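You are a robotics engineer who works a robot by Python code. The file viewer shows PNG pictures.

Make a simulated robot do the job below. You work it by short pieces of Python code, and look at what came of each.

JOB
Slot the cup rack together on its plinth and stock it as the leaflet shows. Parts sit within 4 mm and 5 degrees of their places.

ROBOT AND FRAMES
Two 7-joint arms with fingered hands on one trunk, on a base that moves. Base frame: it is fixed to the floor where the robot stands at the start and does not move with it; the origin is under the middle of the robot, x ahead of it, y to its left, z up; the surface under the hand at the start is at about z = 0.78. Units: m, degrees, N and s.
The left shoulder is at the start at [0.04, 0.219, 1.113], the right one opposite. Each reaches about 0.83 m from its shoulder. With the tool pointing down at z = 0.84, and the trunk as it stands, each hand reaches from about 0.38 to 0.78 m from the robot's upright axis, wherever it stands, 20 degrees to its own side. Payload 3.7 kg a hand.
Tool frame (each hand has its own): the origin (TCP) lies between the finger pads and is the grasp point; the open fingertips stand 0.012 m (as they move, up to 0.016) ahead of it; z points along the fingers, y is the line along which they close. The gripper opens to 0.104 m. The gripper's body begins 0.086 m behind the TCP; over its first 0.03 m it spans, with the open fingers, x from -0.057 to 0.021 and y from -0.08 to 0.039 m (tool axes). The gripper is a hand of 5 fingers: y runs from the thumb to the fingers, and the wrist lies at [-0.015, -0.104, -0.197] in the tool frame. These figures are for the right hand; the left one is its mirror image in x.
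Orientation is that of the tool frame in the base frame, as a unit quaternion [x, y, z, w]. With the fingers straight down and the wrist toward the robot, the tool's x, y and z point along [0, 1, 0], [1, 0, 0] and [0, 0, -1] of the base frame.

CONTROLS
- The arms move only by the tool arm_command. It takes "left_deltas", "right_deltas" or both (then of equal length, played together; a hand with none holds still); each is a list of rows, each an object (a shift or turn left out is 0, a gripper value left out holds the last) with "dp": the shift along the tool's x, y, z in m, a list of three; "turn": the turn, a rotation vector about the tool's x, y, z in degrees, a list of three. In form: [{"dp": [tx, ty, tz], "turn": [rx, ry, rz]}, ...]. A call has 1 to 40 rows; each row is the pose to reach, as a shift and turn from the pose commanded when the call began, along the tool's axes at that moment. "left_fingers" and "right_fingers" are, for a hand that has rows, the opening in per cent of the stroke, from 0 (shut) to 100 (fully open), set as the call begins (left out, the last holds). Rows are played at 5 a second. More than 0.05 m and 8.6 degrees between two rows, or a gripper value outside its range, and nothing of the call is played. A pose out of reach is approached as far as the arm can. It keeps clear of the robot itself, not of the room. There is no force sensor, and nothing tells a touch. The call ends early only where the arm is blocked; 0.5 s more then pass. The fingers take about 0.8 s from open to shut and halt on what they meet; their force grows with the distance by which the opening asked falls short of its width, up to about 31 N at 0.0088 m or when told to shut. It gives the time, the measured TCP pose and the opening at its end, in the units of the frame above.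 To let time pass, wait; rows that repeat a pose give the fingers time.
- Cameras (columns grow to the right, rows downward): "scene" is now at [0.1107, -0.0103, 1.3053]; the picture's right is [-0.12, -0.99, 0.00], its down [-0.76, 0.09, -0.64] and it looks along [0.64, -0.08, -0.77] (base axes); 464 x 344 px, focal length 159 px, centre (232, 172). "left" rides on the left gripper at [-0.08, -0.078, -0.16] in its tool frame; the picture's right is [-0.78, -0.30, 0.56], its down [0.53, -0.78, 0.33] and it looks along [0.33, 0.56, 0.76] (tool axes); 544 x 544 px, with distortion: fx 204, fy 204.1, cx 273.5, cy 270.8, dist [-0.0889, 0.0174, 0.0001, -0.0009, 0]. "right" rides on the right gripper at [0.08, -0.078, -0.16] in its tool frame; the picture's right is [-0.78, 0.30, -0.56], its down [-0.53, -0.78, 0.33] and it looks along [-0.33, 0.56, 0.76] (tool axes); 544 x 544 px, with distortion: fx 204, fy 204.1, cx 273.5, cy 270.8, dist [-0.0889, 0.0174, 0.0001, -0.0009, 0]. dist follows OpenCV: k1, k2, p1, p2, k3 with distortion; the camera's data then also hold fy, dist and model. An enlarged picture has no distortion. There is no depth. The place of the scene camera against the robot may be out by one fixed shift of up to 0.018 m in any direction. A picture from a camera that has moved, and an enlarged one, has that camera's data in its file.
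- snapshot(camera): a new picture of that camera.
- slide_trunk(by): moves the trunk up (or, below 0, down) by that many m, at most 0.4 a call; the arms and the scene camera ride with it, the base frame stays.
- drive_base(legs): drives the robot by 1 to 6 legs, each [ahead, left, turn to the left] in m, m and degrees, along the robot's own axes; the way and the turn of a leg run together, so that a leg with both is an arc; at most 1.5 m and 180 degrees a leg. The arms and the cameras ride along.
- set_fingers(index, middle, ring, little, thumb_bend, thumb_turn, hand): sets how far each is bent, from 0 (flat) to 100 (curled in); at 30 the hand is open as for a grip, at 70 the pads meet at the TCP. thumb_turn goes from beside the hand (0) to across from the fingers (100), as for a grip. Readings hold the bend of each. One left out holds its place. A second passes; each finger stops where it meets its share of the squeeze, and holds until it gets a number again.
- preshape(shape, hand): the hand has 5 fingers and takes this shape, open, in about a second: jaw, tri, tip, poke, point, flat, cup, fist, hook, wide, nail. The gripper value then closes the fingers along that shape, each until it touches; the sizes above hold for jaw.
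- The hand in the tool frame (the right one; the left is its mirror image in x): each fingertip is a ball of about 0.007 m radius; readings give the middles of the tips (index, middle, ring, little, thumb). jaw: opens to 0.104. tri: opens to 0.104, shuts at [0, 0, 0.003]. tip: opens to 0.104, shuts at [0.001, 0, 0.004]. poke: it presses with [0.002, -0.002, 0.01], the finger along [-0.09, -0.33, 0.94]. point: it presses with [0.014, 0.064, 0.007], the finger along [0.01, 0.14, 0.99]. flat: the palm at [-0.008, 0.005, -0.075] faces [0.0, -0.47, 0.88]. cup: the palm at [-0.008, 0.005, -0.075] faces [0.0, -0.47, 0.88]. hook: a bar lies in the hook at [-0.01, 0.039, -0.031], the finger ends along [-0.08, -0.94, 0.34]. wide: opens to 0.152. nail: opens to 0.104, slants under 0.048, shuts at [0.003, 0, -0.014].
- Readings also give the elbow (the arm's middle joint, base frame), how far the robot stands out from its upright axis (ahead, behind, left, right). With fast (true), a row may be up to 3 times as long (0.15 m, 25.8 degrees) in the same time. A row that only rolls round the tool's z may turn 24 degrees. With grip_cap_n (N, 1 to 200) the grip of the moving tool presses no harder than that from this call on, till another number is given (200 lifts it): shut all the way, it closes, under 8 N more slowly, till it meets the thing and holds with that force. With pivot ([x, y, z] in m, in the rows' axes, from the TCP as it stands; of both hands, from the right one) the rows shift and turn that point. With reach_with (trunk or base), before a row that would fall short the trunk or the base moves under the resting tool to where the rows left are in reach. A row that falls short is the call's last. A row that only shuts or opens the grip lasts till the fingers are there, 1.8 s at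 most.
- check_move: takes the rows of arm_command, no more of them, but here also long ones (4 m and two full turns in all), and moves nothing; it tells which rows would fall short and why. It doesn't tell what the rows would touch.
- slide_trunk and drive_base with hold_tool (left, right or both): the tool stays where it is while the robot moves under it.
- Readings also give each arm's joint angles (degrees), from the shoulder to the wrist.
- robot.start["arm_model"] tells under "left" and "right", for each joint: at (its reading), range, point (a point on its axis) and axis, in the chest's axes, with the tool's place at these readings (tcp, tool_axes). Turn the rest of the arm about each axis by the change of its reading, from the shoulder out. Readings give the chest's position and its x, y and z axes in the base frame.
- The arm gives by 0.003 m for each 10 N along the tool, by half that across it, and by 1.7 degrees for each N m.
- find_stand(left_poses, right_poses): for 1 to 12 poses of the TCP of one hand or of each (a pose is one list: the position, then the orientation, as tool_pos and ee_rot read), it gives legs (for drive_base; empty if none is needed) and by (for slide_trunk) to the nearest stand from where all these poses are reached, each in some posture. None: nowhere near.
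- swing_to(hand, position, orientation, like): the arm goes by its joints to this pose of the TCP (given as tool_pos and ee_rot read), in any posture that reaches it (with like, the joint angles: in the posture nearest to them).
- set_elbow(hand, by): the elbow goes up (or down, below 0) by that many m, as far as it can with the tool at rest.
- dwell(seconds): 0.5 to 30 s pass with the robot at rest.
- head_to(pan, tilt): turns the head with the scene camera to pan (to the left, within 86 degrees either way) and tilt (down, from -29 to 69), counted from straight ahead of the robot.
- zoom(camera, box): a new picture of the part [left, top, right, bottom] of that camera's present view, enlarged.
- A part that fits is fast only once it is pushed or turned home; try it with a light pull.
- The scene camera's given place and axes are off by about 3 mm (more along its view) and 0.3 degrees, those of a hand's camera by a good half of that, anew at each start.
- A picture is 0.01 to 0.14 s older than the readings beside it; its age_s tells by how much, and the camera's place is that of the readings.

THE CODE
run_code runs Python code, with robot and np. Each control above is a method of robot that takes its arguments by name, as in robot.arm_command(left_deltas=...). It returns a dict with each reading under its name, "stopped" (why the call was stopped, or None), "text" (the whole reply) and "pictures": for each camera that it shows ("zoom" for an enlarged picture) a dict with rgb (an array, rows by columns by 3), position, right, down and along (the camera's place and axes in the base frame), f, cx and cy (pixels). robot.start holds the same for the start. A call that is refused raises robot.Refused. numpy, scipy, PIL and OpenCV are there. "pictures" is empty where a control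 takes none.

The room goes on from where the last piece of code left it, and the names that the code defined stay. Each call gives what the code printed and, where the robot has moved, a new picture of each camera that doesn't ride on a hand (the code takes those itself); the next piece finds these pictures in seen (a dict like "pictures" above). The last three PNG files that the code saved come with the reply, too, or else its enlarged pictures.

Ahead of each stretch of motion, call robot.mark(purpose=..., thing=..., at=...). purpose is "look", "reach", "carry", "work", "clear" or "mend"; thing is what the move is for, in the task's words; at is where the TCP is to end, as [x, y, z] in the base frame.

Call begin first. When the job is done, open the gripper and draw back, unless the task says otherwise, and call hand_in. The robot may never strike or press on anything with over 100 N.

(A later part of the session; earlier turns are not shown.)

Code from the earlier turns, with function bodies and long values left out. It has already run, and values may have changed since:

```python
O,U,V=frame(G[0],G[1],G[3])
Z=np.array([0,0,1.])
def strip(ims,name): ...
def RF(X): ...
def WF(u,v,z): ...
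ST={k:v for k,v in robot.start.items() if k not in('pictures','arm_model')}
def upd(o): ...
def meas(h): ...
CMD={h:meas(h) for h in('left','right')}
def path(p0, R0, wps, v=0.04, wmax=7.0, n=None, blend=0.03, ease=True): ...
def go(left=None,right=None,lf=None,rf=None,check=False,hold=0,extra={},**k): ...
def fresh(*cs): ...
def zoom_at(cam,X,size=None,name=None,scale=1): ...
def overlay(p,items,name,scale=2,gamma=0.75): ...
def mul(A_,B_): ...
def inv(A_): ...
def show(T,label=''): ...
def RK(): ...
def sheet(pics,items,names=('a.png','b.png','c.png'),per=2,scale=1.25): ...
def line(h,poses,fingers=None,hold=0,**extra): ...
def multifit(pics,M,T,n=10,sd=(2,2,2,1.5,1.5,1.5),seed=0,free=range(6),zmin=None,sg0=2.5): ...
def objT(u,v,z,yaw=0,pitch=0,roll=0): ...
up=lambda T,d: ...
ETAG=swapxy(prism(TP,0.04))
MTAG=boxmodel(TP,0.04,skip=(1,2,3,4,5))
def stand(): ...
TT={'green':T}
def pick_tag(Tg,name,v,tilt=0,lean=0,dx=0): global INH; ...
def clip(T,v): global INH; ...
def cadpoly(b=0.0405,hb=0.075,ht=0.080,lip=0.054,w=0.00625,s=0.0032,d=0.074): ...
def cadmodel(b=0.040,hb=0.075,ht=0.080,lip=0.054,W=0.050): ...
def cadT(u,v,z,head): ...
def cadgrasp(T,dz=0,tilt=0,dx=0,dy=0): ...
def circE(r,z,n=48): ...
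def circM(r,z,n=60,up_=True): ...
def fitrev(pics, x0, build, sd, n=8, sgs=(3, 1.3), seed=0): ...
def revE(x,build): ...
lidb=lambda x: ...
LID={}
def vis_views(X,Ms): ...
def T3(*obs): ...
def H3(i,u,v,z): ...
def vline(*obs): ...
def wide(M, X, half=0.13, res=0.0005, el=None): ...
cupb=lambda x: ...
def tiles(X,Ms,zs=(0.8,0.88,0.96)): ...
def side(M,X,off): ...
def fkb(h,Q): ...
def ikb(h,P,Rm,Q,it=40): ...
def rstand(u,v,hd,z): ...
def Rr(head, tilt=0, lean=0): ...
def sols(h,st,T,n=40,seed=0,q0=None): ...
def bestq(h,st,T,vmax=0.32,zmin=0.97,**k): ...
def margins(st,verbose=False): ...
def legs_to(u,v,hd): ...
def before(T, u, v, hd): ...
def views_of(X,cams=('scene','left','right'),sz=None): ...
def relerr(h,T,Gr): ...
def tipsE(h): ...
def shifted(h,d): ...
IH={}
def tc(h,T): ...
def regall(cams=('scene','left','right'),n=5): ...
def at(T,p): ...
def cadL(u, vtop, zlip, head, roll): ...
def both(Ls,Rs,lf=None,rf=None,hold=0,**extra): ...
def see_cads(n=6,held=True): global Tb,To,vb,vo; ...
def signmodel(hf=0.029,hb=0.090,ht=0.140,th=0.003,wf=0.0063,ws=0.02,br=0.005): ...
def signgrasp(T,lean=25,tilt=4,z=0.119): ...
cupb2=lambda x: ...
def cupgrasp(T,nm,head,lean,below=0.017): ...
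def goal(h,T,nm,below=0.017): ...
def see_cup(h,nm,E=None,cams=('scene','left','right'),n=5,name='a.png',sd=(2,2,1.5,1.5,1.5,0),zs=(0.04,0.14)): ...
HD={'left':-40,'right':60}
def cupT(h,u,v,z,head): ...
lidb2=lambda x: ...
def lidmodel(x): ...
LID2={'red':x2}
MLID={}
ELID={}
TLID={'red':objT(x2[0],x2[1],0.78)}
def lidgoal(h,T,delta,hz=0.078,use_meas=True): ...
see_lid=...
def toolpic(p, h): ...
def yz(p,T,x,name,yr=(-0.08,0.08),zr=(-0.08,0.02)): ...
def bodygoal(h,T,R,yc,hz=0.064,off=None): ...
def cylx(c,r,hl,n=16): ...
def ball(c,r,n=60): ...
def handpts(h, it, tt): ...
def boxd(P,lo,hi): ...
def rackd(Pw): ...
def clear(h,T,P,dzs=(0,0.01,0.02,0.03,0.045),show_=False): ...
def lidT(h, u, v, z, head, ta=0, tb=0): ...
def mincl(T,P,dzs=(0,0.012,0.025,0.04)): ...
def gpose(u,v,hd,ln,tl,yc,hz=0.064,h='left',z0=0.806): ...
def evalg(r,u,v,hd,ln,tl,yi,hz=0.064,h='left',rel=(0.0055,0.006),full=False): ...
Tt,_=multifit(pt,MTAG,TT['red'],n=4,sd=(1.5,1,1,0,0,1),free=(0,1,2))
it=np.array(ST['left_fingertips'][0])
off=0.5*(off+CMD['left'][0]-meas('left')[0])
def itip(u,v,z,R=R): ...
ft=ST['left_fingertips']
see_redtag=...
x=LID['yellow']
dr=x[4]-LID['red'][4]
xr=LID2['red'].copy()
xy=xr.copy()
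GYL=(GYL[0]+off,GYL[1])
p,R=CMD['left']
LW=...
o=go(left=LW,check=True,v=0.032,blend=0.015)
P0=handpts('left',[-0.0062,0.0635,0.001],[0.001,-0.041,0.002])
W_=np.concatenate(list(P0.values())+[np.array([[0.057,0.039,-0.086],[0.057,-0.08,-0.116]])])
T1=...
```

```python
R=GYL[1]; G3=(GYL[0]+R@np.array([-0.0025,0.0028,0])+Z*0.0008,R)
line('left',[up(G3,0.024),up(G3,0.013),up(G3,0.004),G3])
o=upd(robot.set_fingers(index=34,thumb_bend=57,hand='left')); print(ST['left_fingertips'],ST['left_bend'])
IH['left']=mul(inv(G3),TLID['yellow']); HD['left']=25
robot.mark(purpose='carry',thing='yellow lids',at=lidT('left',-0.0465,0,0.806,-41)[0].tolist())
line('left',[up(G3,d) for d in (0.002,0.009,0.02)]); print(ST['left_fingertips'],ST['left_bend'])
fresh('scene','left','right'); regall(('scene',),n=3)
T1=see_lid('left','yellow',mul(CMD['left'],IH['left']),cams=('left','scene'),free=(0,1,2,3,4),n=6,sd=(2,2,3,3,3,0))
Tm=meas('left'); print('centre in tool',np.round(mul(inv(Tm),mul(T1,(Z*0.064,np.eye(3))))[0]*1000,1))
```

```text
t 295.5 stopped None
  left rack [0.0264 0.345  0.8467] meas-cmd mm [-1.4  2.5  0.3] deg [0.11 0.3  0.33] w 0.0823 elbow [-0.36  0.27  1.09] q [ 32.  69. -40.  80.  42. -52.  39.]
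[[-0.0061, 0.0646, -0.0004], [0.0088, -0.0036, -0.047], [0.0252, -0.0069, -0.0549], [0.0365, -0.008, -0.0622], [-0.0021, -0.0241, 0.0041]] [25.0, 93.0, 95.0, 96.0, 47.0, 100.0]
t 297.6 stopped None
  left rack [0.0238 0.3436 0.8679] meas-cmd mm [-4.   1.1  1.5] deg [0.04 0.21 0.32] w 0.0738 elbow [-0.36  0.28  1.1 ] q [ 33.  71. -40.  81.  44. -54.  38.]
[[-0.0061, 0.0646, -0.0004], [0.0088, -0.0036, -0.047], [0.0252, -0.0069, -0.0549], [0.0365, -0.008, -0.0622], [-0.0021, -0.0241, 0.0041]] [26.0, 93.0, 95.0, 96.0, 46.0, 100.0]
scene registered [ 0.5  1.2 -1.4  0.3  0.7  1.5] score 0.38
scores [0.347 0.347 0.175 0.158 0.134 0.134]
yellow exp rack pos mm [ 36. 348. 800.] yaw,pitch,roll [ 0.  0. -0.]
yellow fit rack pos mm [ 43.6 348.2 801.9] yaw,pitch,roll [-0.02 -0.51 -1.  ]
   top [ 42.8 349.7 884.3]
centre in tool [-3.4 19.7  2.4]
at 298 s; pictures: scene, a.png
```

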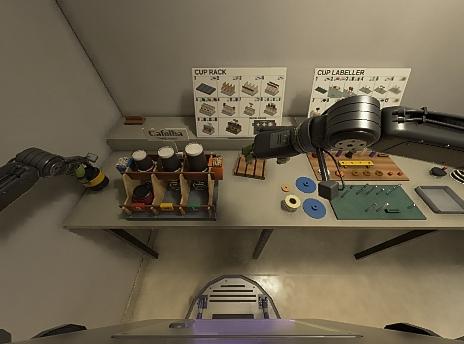

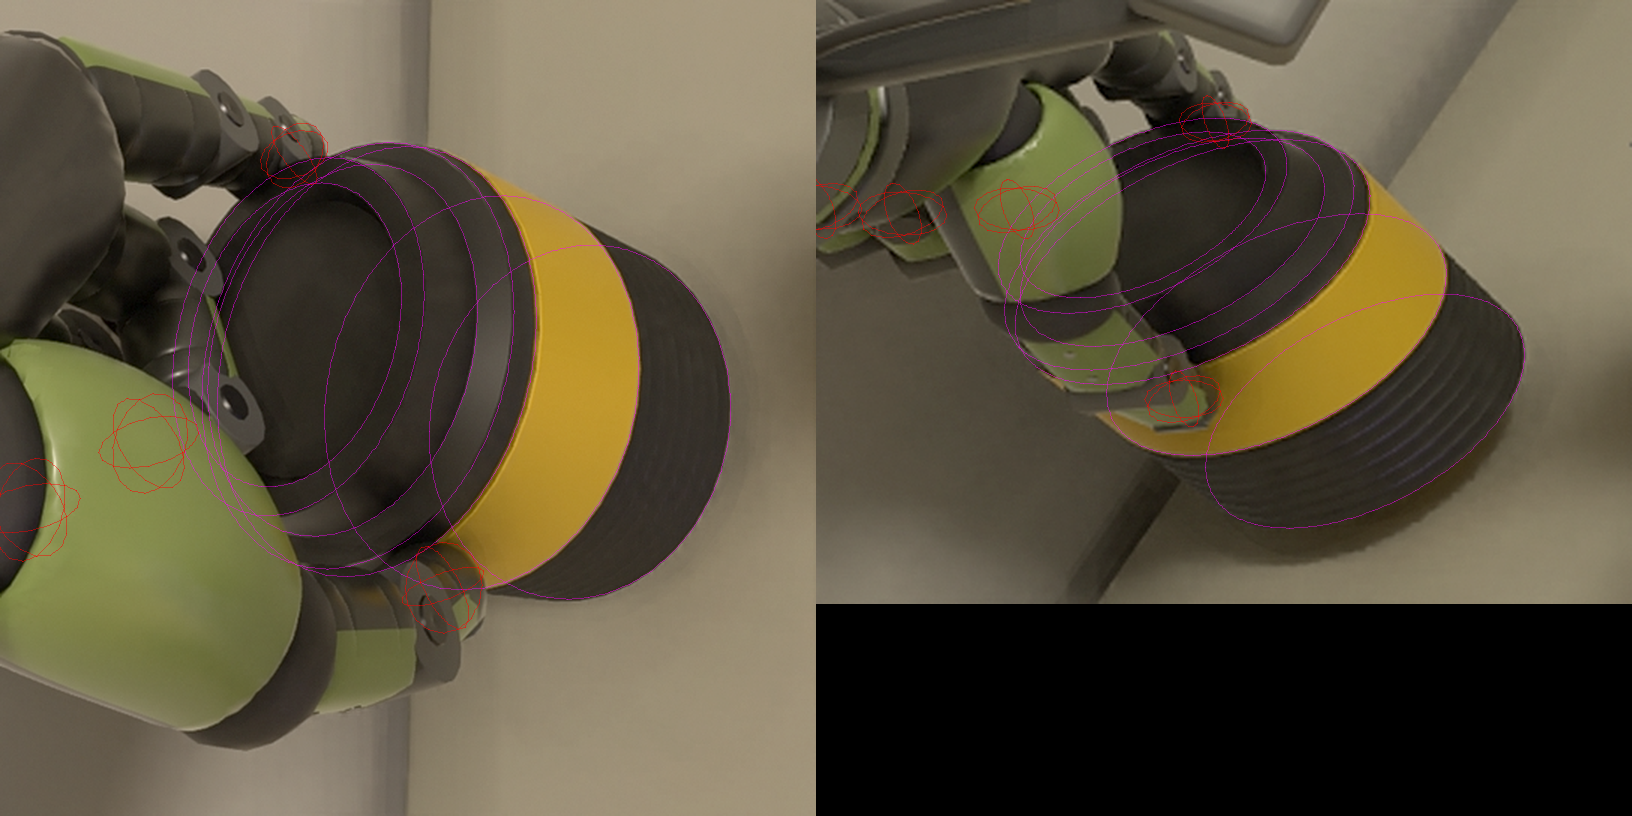

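```python
robot.mark(purpose='mend',thing='yellow lids',at=G3[0].tolist())
line('left',[up(G3,d) for d in (0.011,0.003,-0.001)])
o=upd(robot.set_fingers(index=23,thumb_bend=46,hand='left')); print(ST['left_fingertips'],ST['left_bend'])
fresh('scene','left','right'); regall(('scene',),n=3)
T1=see_lid('left','yellow',objT(0.043,0.349,0.78),cams=('left','scene'),n=6,sd=(3,3,1,0,0,0))
Tm=meas('left'); c_=mul(inv(Tm),mul(T1,(Z*0.064,np.eye(3))))[0]; print('centre in tool',np.round(c_*1000,1))
```

```text
t 298.5 stopped None
  left rack [0.0254 0.3455 0.8476] meas-cmd mm [-2.4  2.9  2.2] deg [-0.02 -0.03  0.3 ] w 0.0738 elbow [-0.36  0.28  1.1 ] q [ 33.  70. -42.  79.  42. -51.  40.]
[[-0.0074, 0.0675, -0.0013], [0.0088, -0.0036, -0.047], [0.0252, -0.0069, -0.0549], [0.0365, -0.008, -0.0622], [0.0011, -0.0388, 0.0037]] [23.0, 93.0, 95.0, 96.0, 50.0, 100.0]
scene registered [ 1.5  0.5 -1.1 -0.1  0.3  0.8] score 0.38
scores [0.362 0.362 0.362 0.362 0.362 0.362]
yellow exp rack pos mm [ 43. 349. 780.] yaw,pitch,roll [0. 0. 0.]
yellow fit rack pos mm [ 39.9 348.4 781.6] yaw,pitch,roll [0. 0. 0.]
   top [ 39.9 348.4 864. ]
centre in tool [-4.4 14.9  1.1]
at 300 s; pictures: scene, a.png
```

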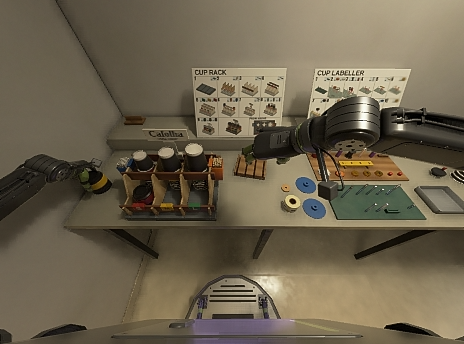

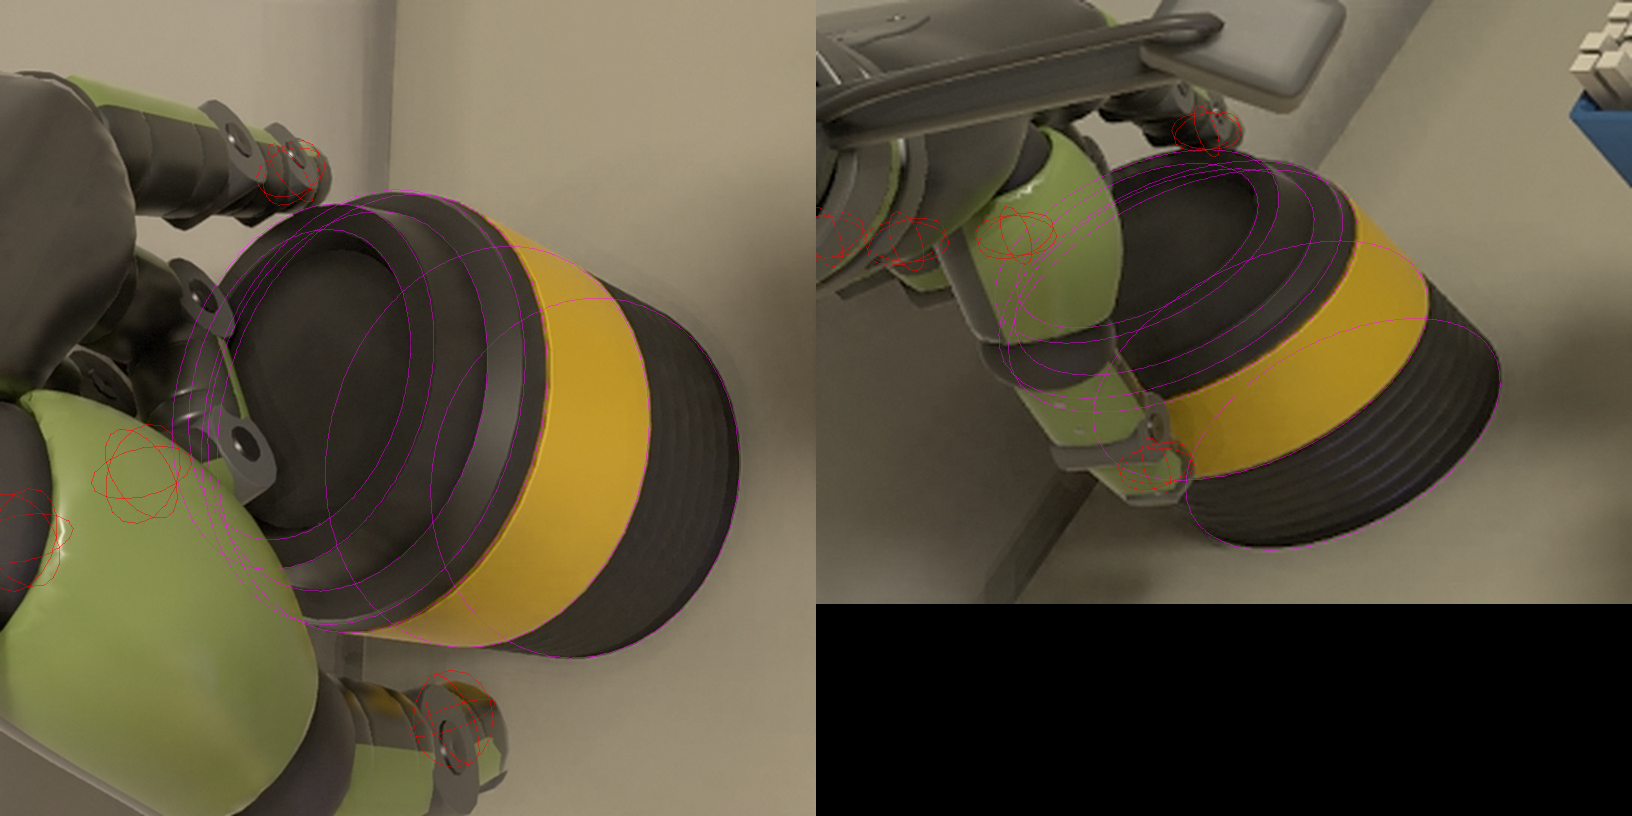

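```python
p,R=CMD['left']; G3=(p+R@np.array([-0.0015,0.0015,0])-Z*0.0015,R)
line('left',[G3])
o=upd(robot.set_fingers(index=36,thumb_bend=52,hand='left')); print(ST['left_fingertips'],ST['left_bend'])
IH['left']=mul(inv(G3),(np.array([*T1[0][:2],0.78]),RK()))
robot.mark(purpose='carry',thing='yellow lids',at=lidT('left',-0.0465,0,0.806,-41)[0].tolist())
line('left',[up(G3,d) for d in (0.002,0.009,0.02)]); print(ST['left_fingertips'],ST['left_bend'])
fresh('scene','left','right'); regall(('scene',),n=3)
T1=see_lid('left','yellow',mul(CMD['left'],IH['left']),cams=('left','scene'),free=(0,1,2,3,4),n=8,sd=(3,3,3,3,3,0))
def contacts(h,T):
    Tm=meas(h); D=mul(inv(T),Tm); print('centre in tool',np.round(mul(inv(Tm),mul(T,(Z*0.064,np.eye(3))))[0]*1000,1),'tips in lid frame',[np.round((D[0]+D[1]@np.array(ST[h+'_fingertips'][i]))*1000,1) for i in(0,4)])
contacts('left',T1)
```

```text
t 300.2 stopped None
  left rack [0.0287 0.3431 0.8439] meas-cmd mm [-1.   1.3  0.1] deg [-0.02 -0.02  0.14] w 0.0922 elbow [-0.36  0.28  1.09] q [ 33.  69. -42.  79.  42. -51.  40.]
[[-0.0065, 0.0561, 0.0022], [0.0088, -0.0036, -0.047], [0.0252, -0.0069, -0.0549], [0.0365, -0.008, -0.0622], [0.0012, -0.0323, 0.003]] [33.0, 93.0, 95.0, 96.0, 47.0, 100.0]
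t 302.6 stopped None
  left rack [0.0254 0.3448 0.8639] meas-cmd mm [-4.4  3.   0.1] deg [-0.02 -0.03  0.3 ] w 0.0734 elbow [-0.36  0.28  1.1 ] q [ 34.  71. -41.  81.  44. -53.  39.]
[[-0.006, 0.0529, 0.0041], [0.0088, -0.0036, -0.047], [0.0252, -0.0069, -0.0549], [0.0365, -0.008, -0.0622], [0.0007, -0.0363, 0.0036]] [35.0, 93.0, 95.0, 96.0, 46.0, 100.0]
scene registered [ 2.3  0.7 -0.5 -0.7  0.5  1.3] score 0.38
scores [0.345 0.345 0.345 0.205 0.204 0.202 0.189 0.164]
yellow exp rack pos mm [ 39.9 348.4 800. ] yaw,pitch,roll [ 0.  0. -0.]
yellow fit rack pos mm [ 31.8 344.5 800.7] yaw,pitch,roll [ 0.03 -0.12 -1.45]
   top [ 31.6 346.6 883.1]
centre in tool [-1.4  6.3 -0.7] tips in lid frame [array([44. , 16.6, 61.4]), array([-39.4, -15.4,  57.6])]
at 303 s; pictures: scene, a.png
```

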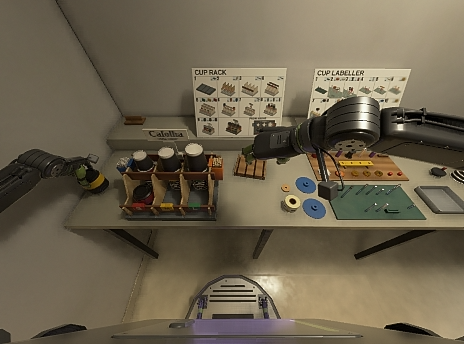

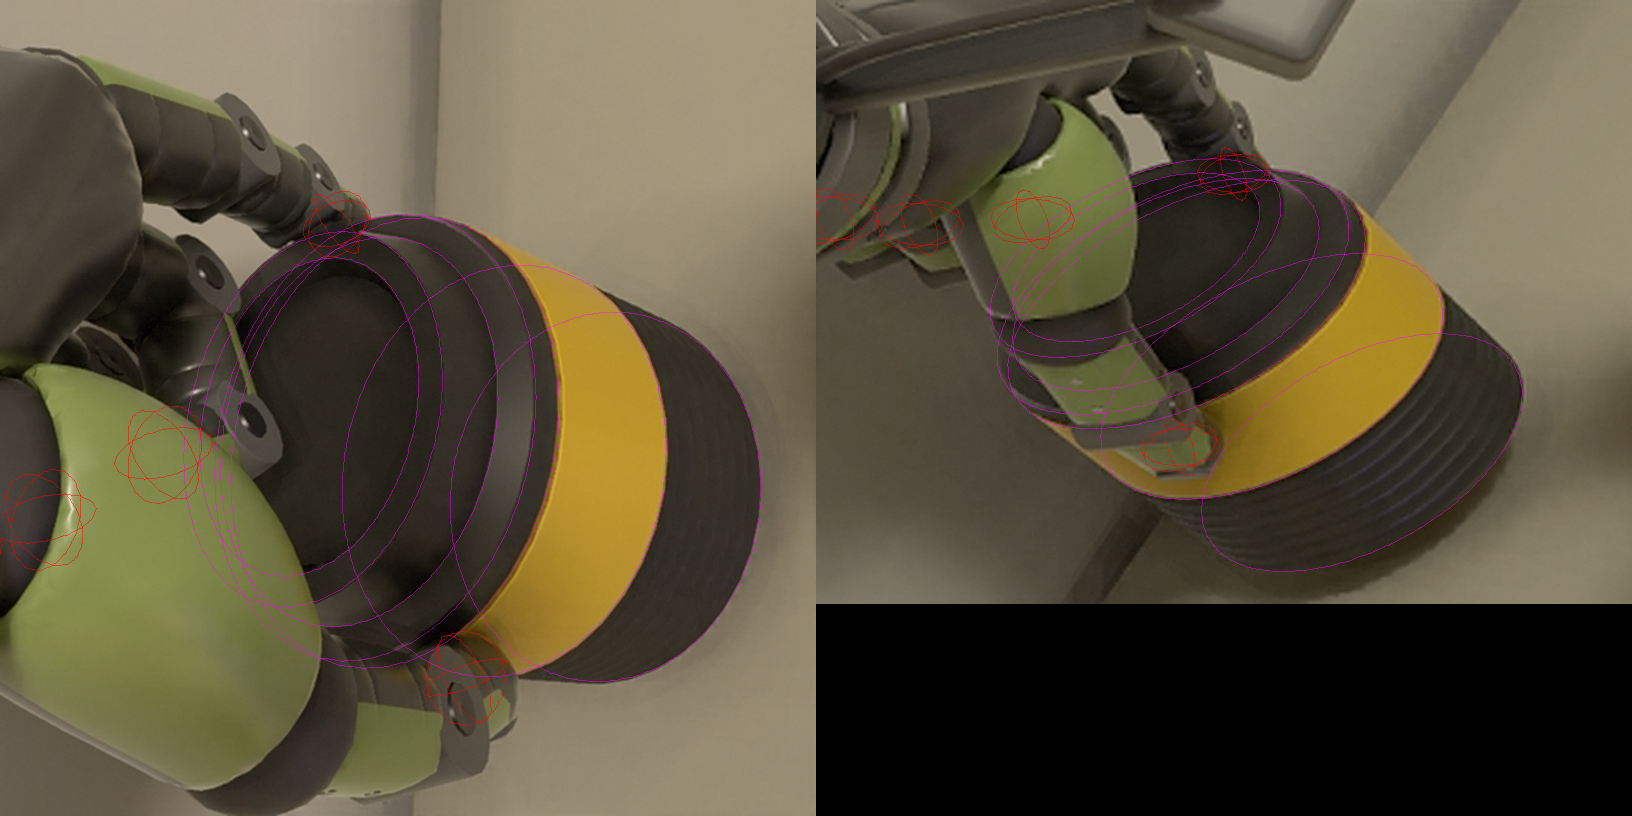

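```python
ft=ST['left_fingertips']; HP=handpts('left',np.array(ft[0])+[0,0.002,0],np.array(ft[4])-[0,0.004,0])
Ttrue=mul(meas('left'),(np.zeros(3),np.eye(3)))
D=mul(inv(meas('left')),T1); mid_=(np.array(ft[0])+np.array(ft[4]))/2; c_=D[0]+D[1]@[0,0,0.06]; D=(D[0]+0.7*np.array([mid_[0]-c_[0],mid_[1]-c_[1],0]),D[1]); IH['left']=D
res=[(mincl(lidT('left',-0.0465,0.0,0.806,hd),HP),hd) for hd in range(-50,-31,2)]; print(np.round(res,1).tolist()); hd=max(res)[1]
print(clear('left',lidT('left',-0.0465,0,0.806,hd),HP))
LW=[lidT('left',0.015,0.335,0.86,20),lidT('left',-0.06,0.26,0.93,-15),lidT('left',-0.068,0.10,0.93,hd),lidT('left',-0.062,0.008,0.925,hd),lidT('left',-0.049,0.001,0.888,hd)]
o=go(left=LW,check=True,v=0.028,blend=0.02)
if 'every row is in reach' in o['text']:
    go(left=LW,v=0.028,blend=0.02)
    fresh('scene','left','right'); regall(n=4)
    T1=see_lid('left','yellow',mul(CMD['left'],IH['left']),free=(0,1,2,3,4),n=6,sd=(2,2,2,2,2,0)); print(ST['left_fingertips'],ST['left_bend']); contacts('left',T1)
```

```text
[[-2.4, -50.0], [-2.7, -48.0], [-2.2, -46.0], [-1.4, -44.0], [-0.4, -42.0], [0.5, -40.0], [1.2, -38.0], [0.2, -36.0], [-0.9, -34.0], [-1.8, -32.0]]
ttip/front 1.2 pip/div 1.5 itip/mid 1.6 dip/mid 2.7 tip_j/front 3.2
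20 rows; every row is in reach
left fingertips at the last pose, as now bent (base frame): [[0.528, 0.054, 0.95], [0.498, 0.104, 0.999], [0.507, 0.116, 1.009], [0.515, 0.124, 1.018], [0.482, 0.129, 0.946]]
t 307.6 stopped None
  left rack [-0.054   0.0099  0.9524] meas-cmd mm [0.  2.7 1.2] deg [-0.27 -0.08  0.47] w 0.0734 elbow [-0.36  0.28  1.1 ] q [ 35.  70. -38. 131.  57. -62.  14.]
scene registered [ 0.7 -0.3 -0.5 -0.1  0.3  1.2] score 0.30
left registered [ 1.5  0.1 -1.9 -0.6  0.9  1.3] score 0.22
right registered [-1.   0.9 -0.4 -0.8 -0.6  1.2] score 0.24
scores [0.374 0.374 0.374 0.374 0.374 0.374]
yellow exp rack pos mm [-49.   1. 888.] yaw,pitch,roll [-63.   0.   0.]
yellow fit rack pos mm [-48.5   2.6 887.3] yaw,pitch,roll [-63.    -0.45  -0.62]
   top [-48.    3.5 969.7]
[[-0.006, 0.0529, 0.0041], [0.0088, -0.0036, -0.047], [0.0252, -0.0069, -0.0549], [0.0365, -0.008, -0.0622], [0.0007, -0.0363, 0.0036]] [35.0, 93.0, 95.0, 96.0, 46.0, 100.0]
centre in tool [-1.9  8.6  1.4] tips in lid frame [array([41.6, 16.1, 63.4]), array([-41.6, -16.6,  59.4])]
at 308 s; pictures: scene, a.png
```

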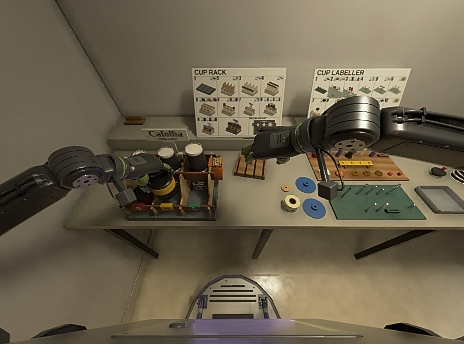

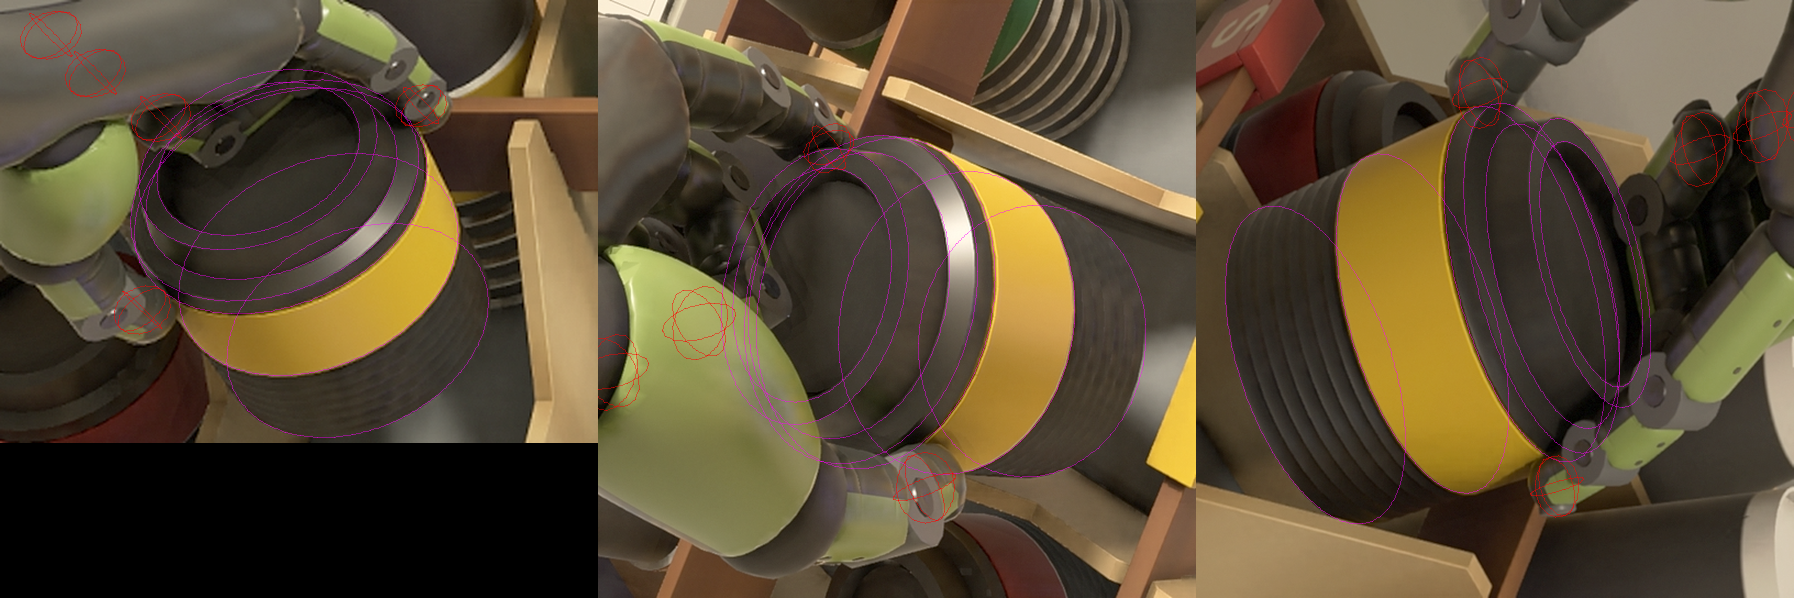

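```python
IH['left']=mul(inv(CMD['left']),T1); hd=-39.5
print(clear('left',lidT('left',-0.0458,0.0008,0.806,hd),handpts('left',ft[0],ft[4])))
go(left=[lidT('left',-0.0458,0.001,0.876,hd),lidT('left',-0.0458,0.001,0.84,hd),lidT('left',-0.0458,0.0006,0.812,hd)],v=0.011,blend=0.003)
fresh('scene','left','right'); regall(n=4)
T1=see_lid('left','yellow',mul(CMD['left'],IH['left']),free=(0,1,2,3,4),n=6,sd=(1.5,1.5,1.5,2,2,0),tips=False); print(ST['left_fingertips'],ST['left_bend'])
Tm=meas('left'); X=Tm[0]+Tm[1]@[-0.007,0.053,-0.02]; X2=Tm[0]+Tm[1]@[0,-0.04,0]
strip([overlay(p,[],None,0.85*544/p['rgb'].shape[1]) for p in (zoom_at('left',X,70),zoom_at('left',X2,70),zoom_at('scene',X2,30),zoom_at('right',X2,50)) if p],'b.png')
```

```text
pip/div -0.8 prox/div 1.2 dip/div 3.1 itip/mid 4.2 dip/mid 4.8
t 309.8 stopped None
  left rack [-0.0516  0.0076  0.8767] meas-cmd mm [-0.   2.9  0.8] deg [ 0.02 -0.12  0.35] w 0.0734 elbow [-0.37  0.27  1.07] q [ 26.  67. -43. 125.  46. -53.  12.]
scene registered [ 0.5  0.5 -0.4  0.2  0.6  0.5] score 0.31
left registered [-0.1  1.6 -1.1  1.2  0.6  0.3] score 0.21
right registered [-0.8  0.9 -0.9 -0.7 -0.4  1.4] score 0.23
scores [0.287 0.287 0.287 0.287 0.287 0.286]
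yellow exp rack pos mm [-45.8   0.6 812. ] yaw,pitch,roll [-64.5   0.    0. ]
yellow fit rack pos mm [-45.8   1.  811.2] yaw,pitch,roll [-64.5   -0.12  -0.33]
   top [-45.4   1.4 893.6]
[[-0.006, 0.0529, 0.0041], [0.0088, -0.0036, -0.047], [0.0252, -0.0069, -0.0549], [0.0365, -0.008, -0.0622], [0.0007, -0.0363, 0.0036]] [35.0, 93.0, 95.0, 96.0, 46.0, 100.0]
at 310 s; pictures: scene, a.png, b.png
```

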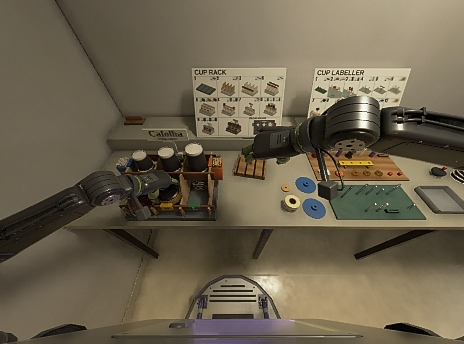

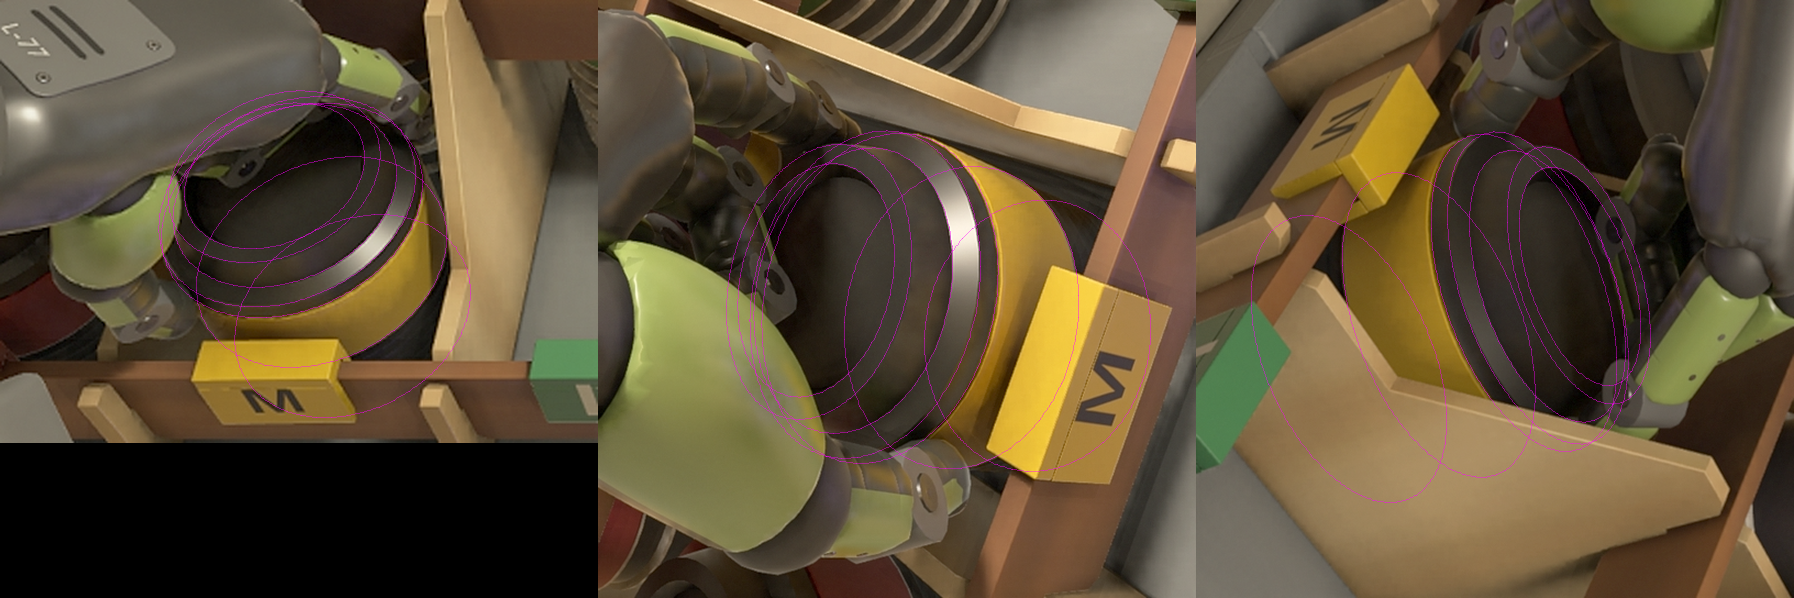

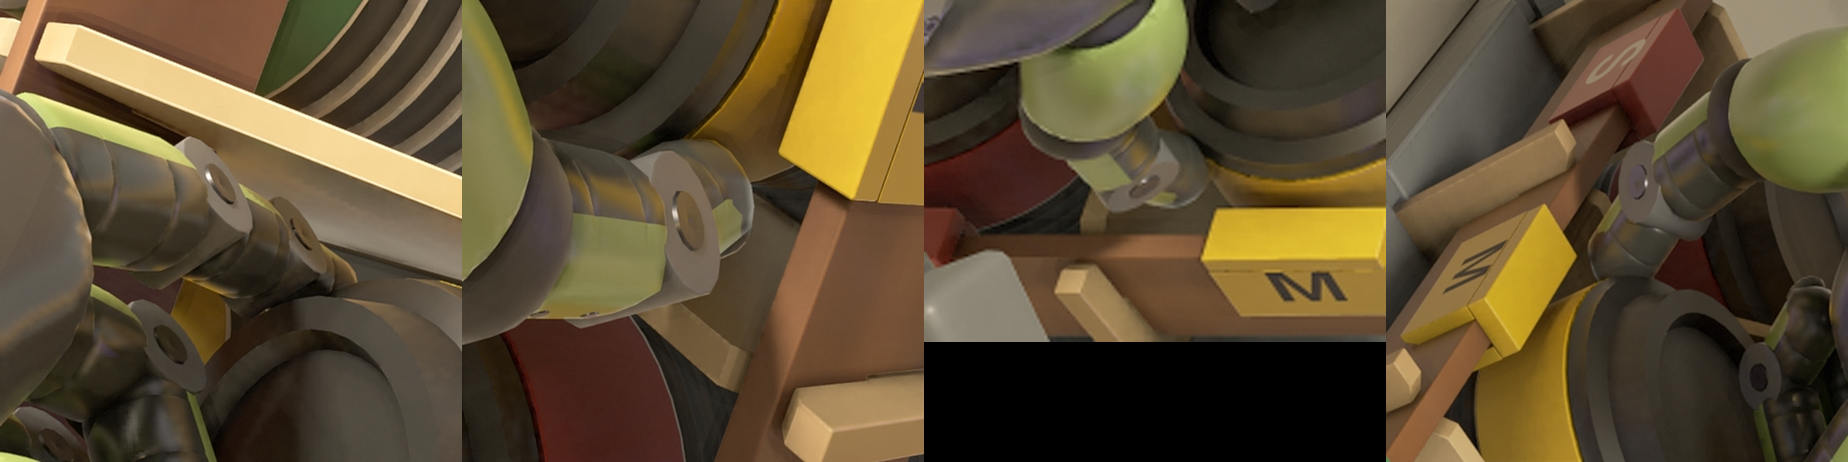

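```python
p,R=CMD['left']; d=-U*0.0007-V*0.0004
line('left',[(p+d-Z*0.003,R),(p+d-Z*0.005,R),(p+d-Z*0.006,R)])
robot.mark(purpose='clear',thing='yellow lids',at=(CMD['left'][0]+Z*0.07).tolist())
upd(robot.set_fingers(index=32.5,hand='left')); print(ST['left_fingertips'][0],ST['left_fingertips'][4])
upd(robot.set_fingers(thumb_bend=45.5,hand='left')); print(ST['left_fingertips'][0],ST['left_fingertips'][4])
fresh('scene','left','right'); regall(n=4)
T1=see_lid('left','yellow',objT(-0.0465,0,0.806),free=(0,1,2),n=5,sd=(1.5,1.5,1,2,2,0),tips=False); contacts('left',T1)
pt=[p for p in (zoom_at(c,WF(-0.094,0.0,0.86),s_) for c,s_ in(('left',100),('scene',30),('right',45))) if p]
Tt,_=multifit(pt,MTAG,TT['yellow'],n=5,sd=(2.5,1,1,0,0,1),free=(0,1,2)); show(TT['yellow'],'yellow tag before'); show(Tt,'now')
```

```text
t 310.6 stopped None
  left rack [-0.0517  0.006   0.8715] meas-cmd mm [0.6 1.7 1.6] deg [ 0.02 -0.12  0.35] w 0.0734 elbow [-0.36  0.27  1.07] q [ 25.  66. -43. 125.  44. -52.  13.]
[-0.0053, 0.0527, 0.0054] [0.0008, -0.0366, 0.0027]
[-0.0063, 0.0525, 0.0039] [0.0006, -0.0388, 0.0024]
scene registered [ 1.6 -0.2 -1.5 -0.1 -0.2  1.2] score 0.32
left registered [ 0.6  0.9 -2.   0.3  1.1  0.7] score 0.21
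right registered [-0.2  1.  -1.  -0.3 -0.5  0.8] score 0.24
scores [0.274 0.274 0.274 0.156 0.139]
yellow exp rack pos mm [-46.5  -0.  806. ] yaw,pitch,roll [0. 0. 0.]
yellow fit rack pos mm [-48.4   3.2 806.4] yaw,pitch,roll [0. 0. 0.]
   top [-48.4   3.2 888.8]
centre in tool [-0.8  5.7  1.1] tips in lid frame [array([ 33.5, -33.2,  63. ]), array([-33.5,  29.2,  60.3])]
scores [0.486 0.486 0.486 0.258 0.175]
yellow tag before rack pos mm [-94.1  -0.5 840.6] yaw,pitch,roll [-89.32   0.12  -0.65]
now rack pos mm [-94.4  -0.2 840.6] yaw,pitch,roll [-89.32   0.12  -0.65]
at 313 s; pictures: scene, a.png
```

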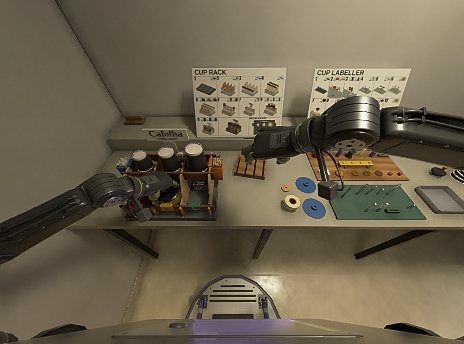

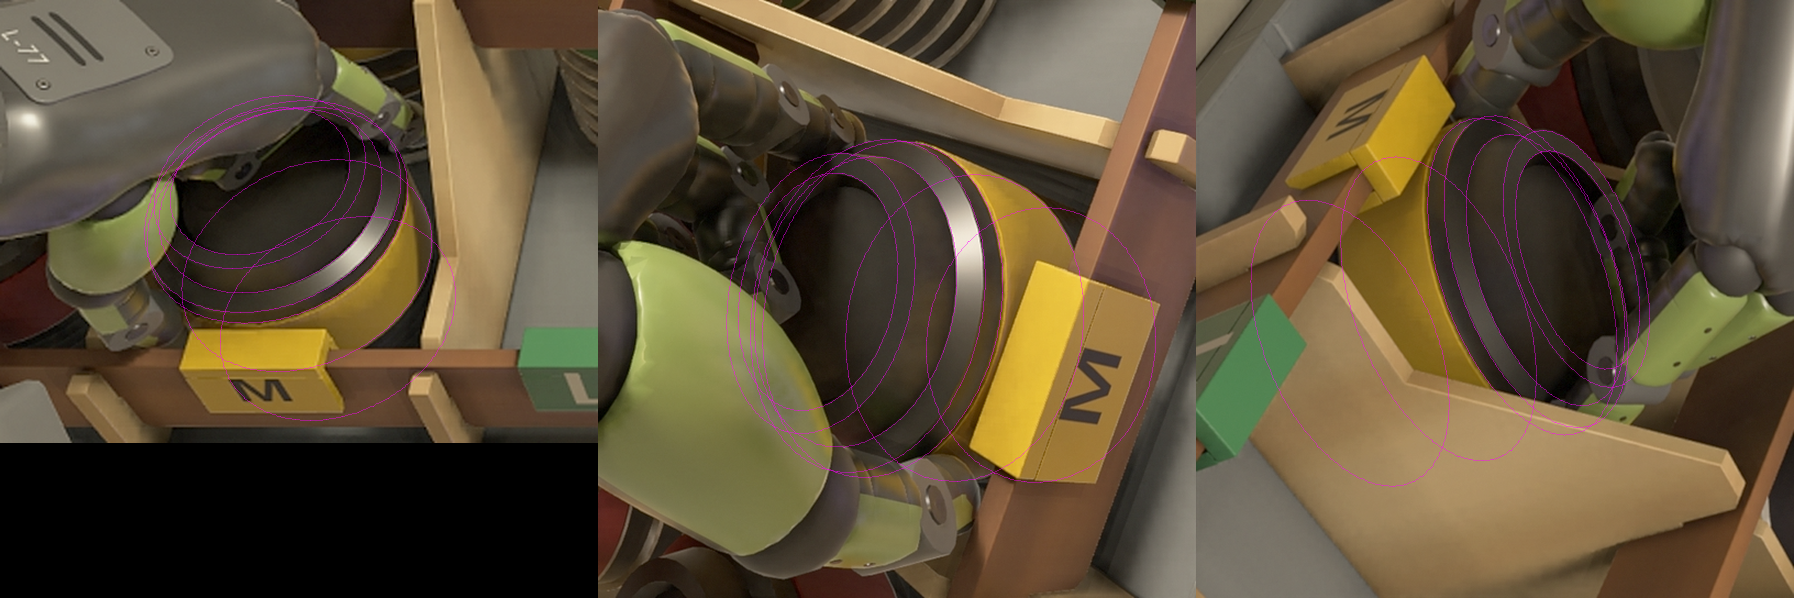

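```python
robot.mark(purpose='mend',thing='yellow lids',at=CMD['left'][0].tolist())
upd(robot.set_fingers(index=28.5,hand='left')); print(ST['left_fingertips'][0],ST['left_fingertips'][4])
upd(robot.set_fingers(thumb_bend=49.5,hand='left')); print(ST['left_fingertips'][0],ST['left_fingertips'][4])
fresh('scene','left','right'); regall(n=4)
T1=see_lid('left','yellow',objT(-0.0465,0,0.806),free=(0,1,2),n=5,sd=(1.5,1.5,1,2,2,0),tips=False); contacts('left',T1)
```

```text
[-0.006, 0.0567, 0.0024] [0.0, -0.0407, 0.0028]
[-0.0058, 0.0539, 0.0033] [-0.0019, -0.0364, 0.0037]
scene registered [ 1.8  0.5 -1.3 -0.   0.1  1. ] score 0.31
left registered [ 0.7  0.8 -2.1  0.   0.5  0.6] score 0.21
right registered [ 0.3  1.3 -1.2 -0.2 -0.3  0.4] score 0.24
scores [0.276 0.276 0.276 0.276 0.154]
yellow exp rack pos mm [-46.5  -0.  806. ] yaw,pitch,roll [0. 0. 0.]
yellow fit rack pos mm [-46.6   0.5 806.4] yaw,pitch,roll [0. 0. 0.]
   top [-46.6   0.5 888.8]
centre in tool [-2.   8.6 -0. ] tips in lid frame [array([ 33.4, -31.1,  62.6]), array([-34.1,  28.8,  57.8])]
at 315 s; pictures: scene, a.png
```

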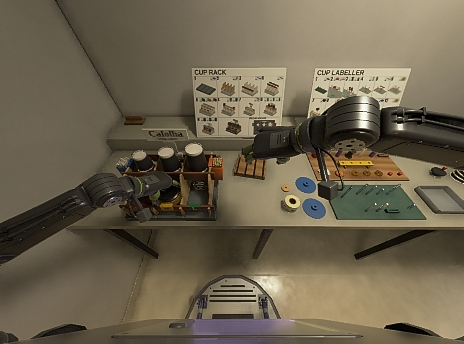

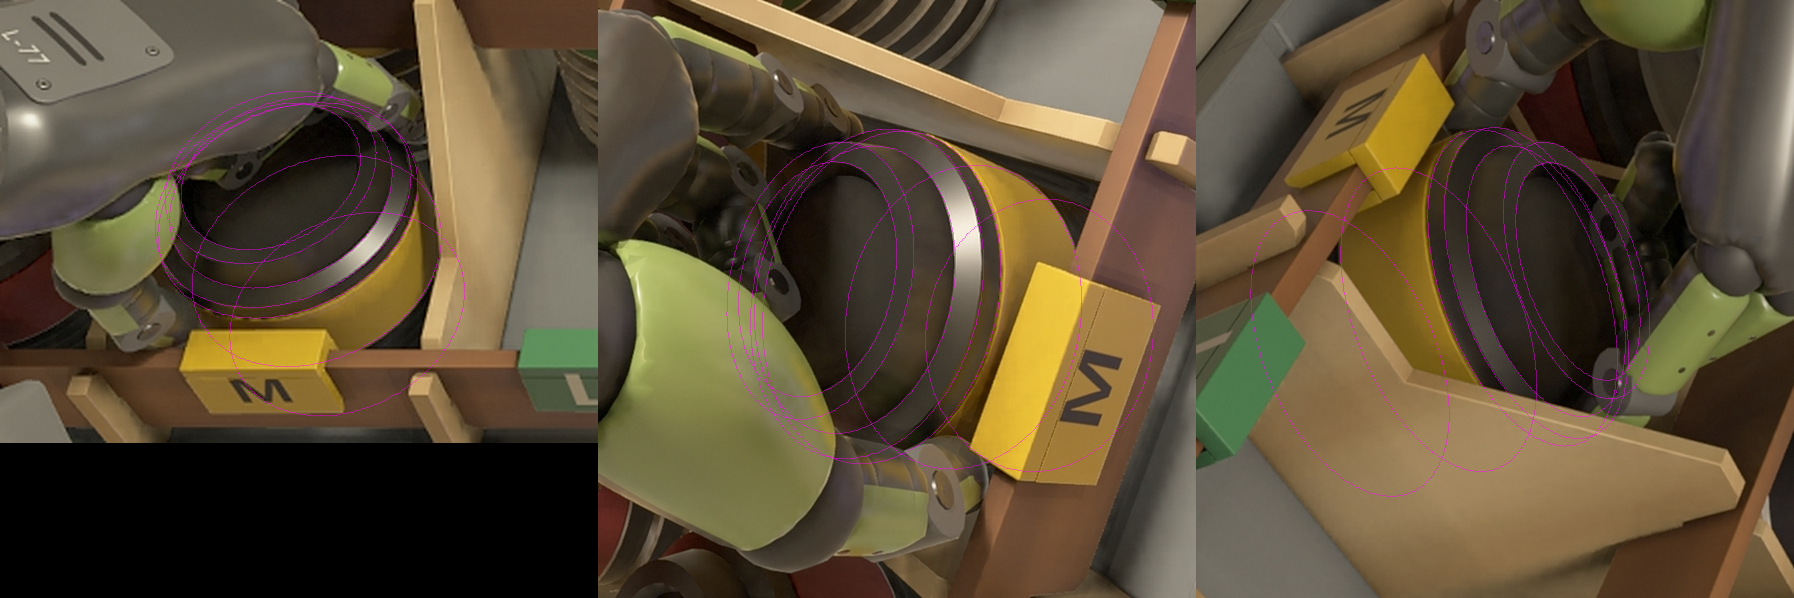

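```python
robot.mark(purpose='clear',thing='yellow lids',at=(CMD['left'][0]+Z*0.07).tolist())
o=upd(robot.set_fingers(index=28,thumb_bend=46,hand='left')); print(ST['left_fingertips'][0],ST['left_fingertips'][4],ST['left_bend']); print(o['text'][:300])
fresh('scene','left','right'); regall(n=4)
T1=see_lid('left','yellow',objT(-0.0465,0,0.806),free=(0,1,2),n=5,sd=(1.5,1.5,1,2,2,0),tips=True); contacts('left',T1)
Tm=meas('left'); X=Tm[0]+Tm[1]@[-0.007,0.053,-0.015]
strip([overlay(p,[],None,1.1*544/p['rgb'].shape[1],gamma=0.6) for p in (zoom_at('left',X,70),zoom_at('scene',X,30),zoom_at('right',X,50)) if p],'b.png')
```

```text
[-0.0062, 0.0574, 0.0027] [0.0024, -0.042, 0.0031] [31.0, 93.0, 95.0, 96.0, 42.0, 100.0]
t: 316.3
left_tool_pos: [0.5038, 0.096, 0.8715]
left_ee_rot: [0.95, 0.296, 0.102, 0.001]
left_gripper_width: 0.0841
left_shape: fingers
left_bend: [31.0, 93.0, 95.0, 96.0, 42.0, 100.0]
left_fingertips: [[-0.0062, 0.0574, 0.0027], [0.0088, -0.0036, -0.047], [0.0252, -0.0069, -0.0549], [0.0365, -0.008
scene registered [ 1.1 -1.4 -0.2 -0.5  0.8  1.7] score 0.32
left registered [-0.1 -1.9 -0.7 -0.3  1.4  1.5] score 0.20
right registered [-0.  -1.4  1.1  0.6  0.1  1.7] score 0.24
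scores [0.267 0.267 0.267 0.267 0.153]
yellow exp rack pos mm [-46.5  -0.  806. ] yaw,pitch,roll [0. 0. 0.]
yellow fit rack pos mm [-46.2  -0.3 806.3] yaw,pitch,roll [0. 0. 0.]
   top [-46.2  -0.3 888.7]
centre in tool [-2.2  8.9  1.3] tips in lid frame [array([ 35.5, -33.3,  64.9]), array([-36.4,  35.7,  60. ])]
at 316 s; pictures: scene, a.png, b.png
```

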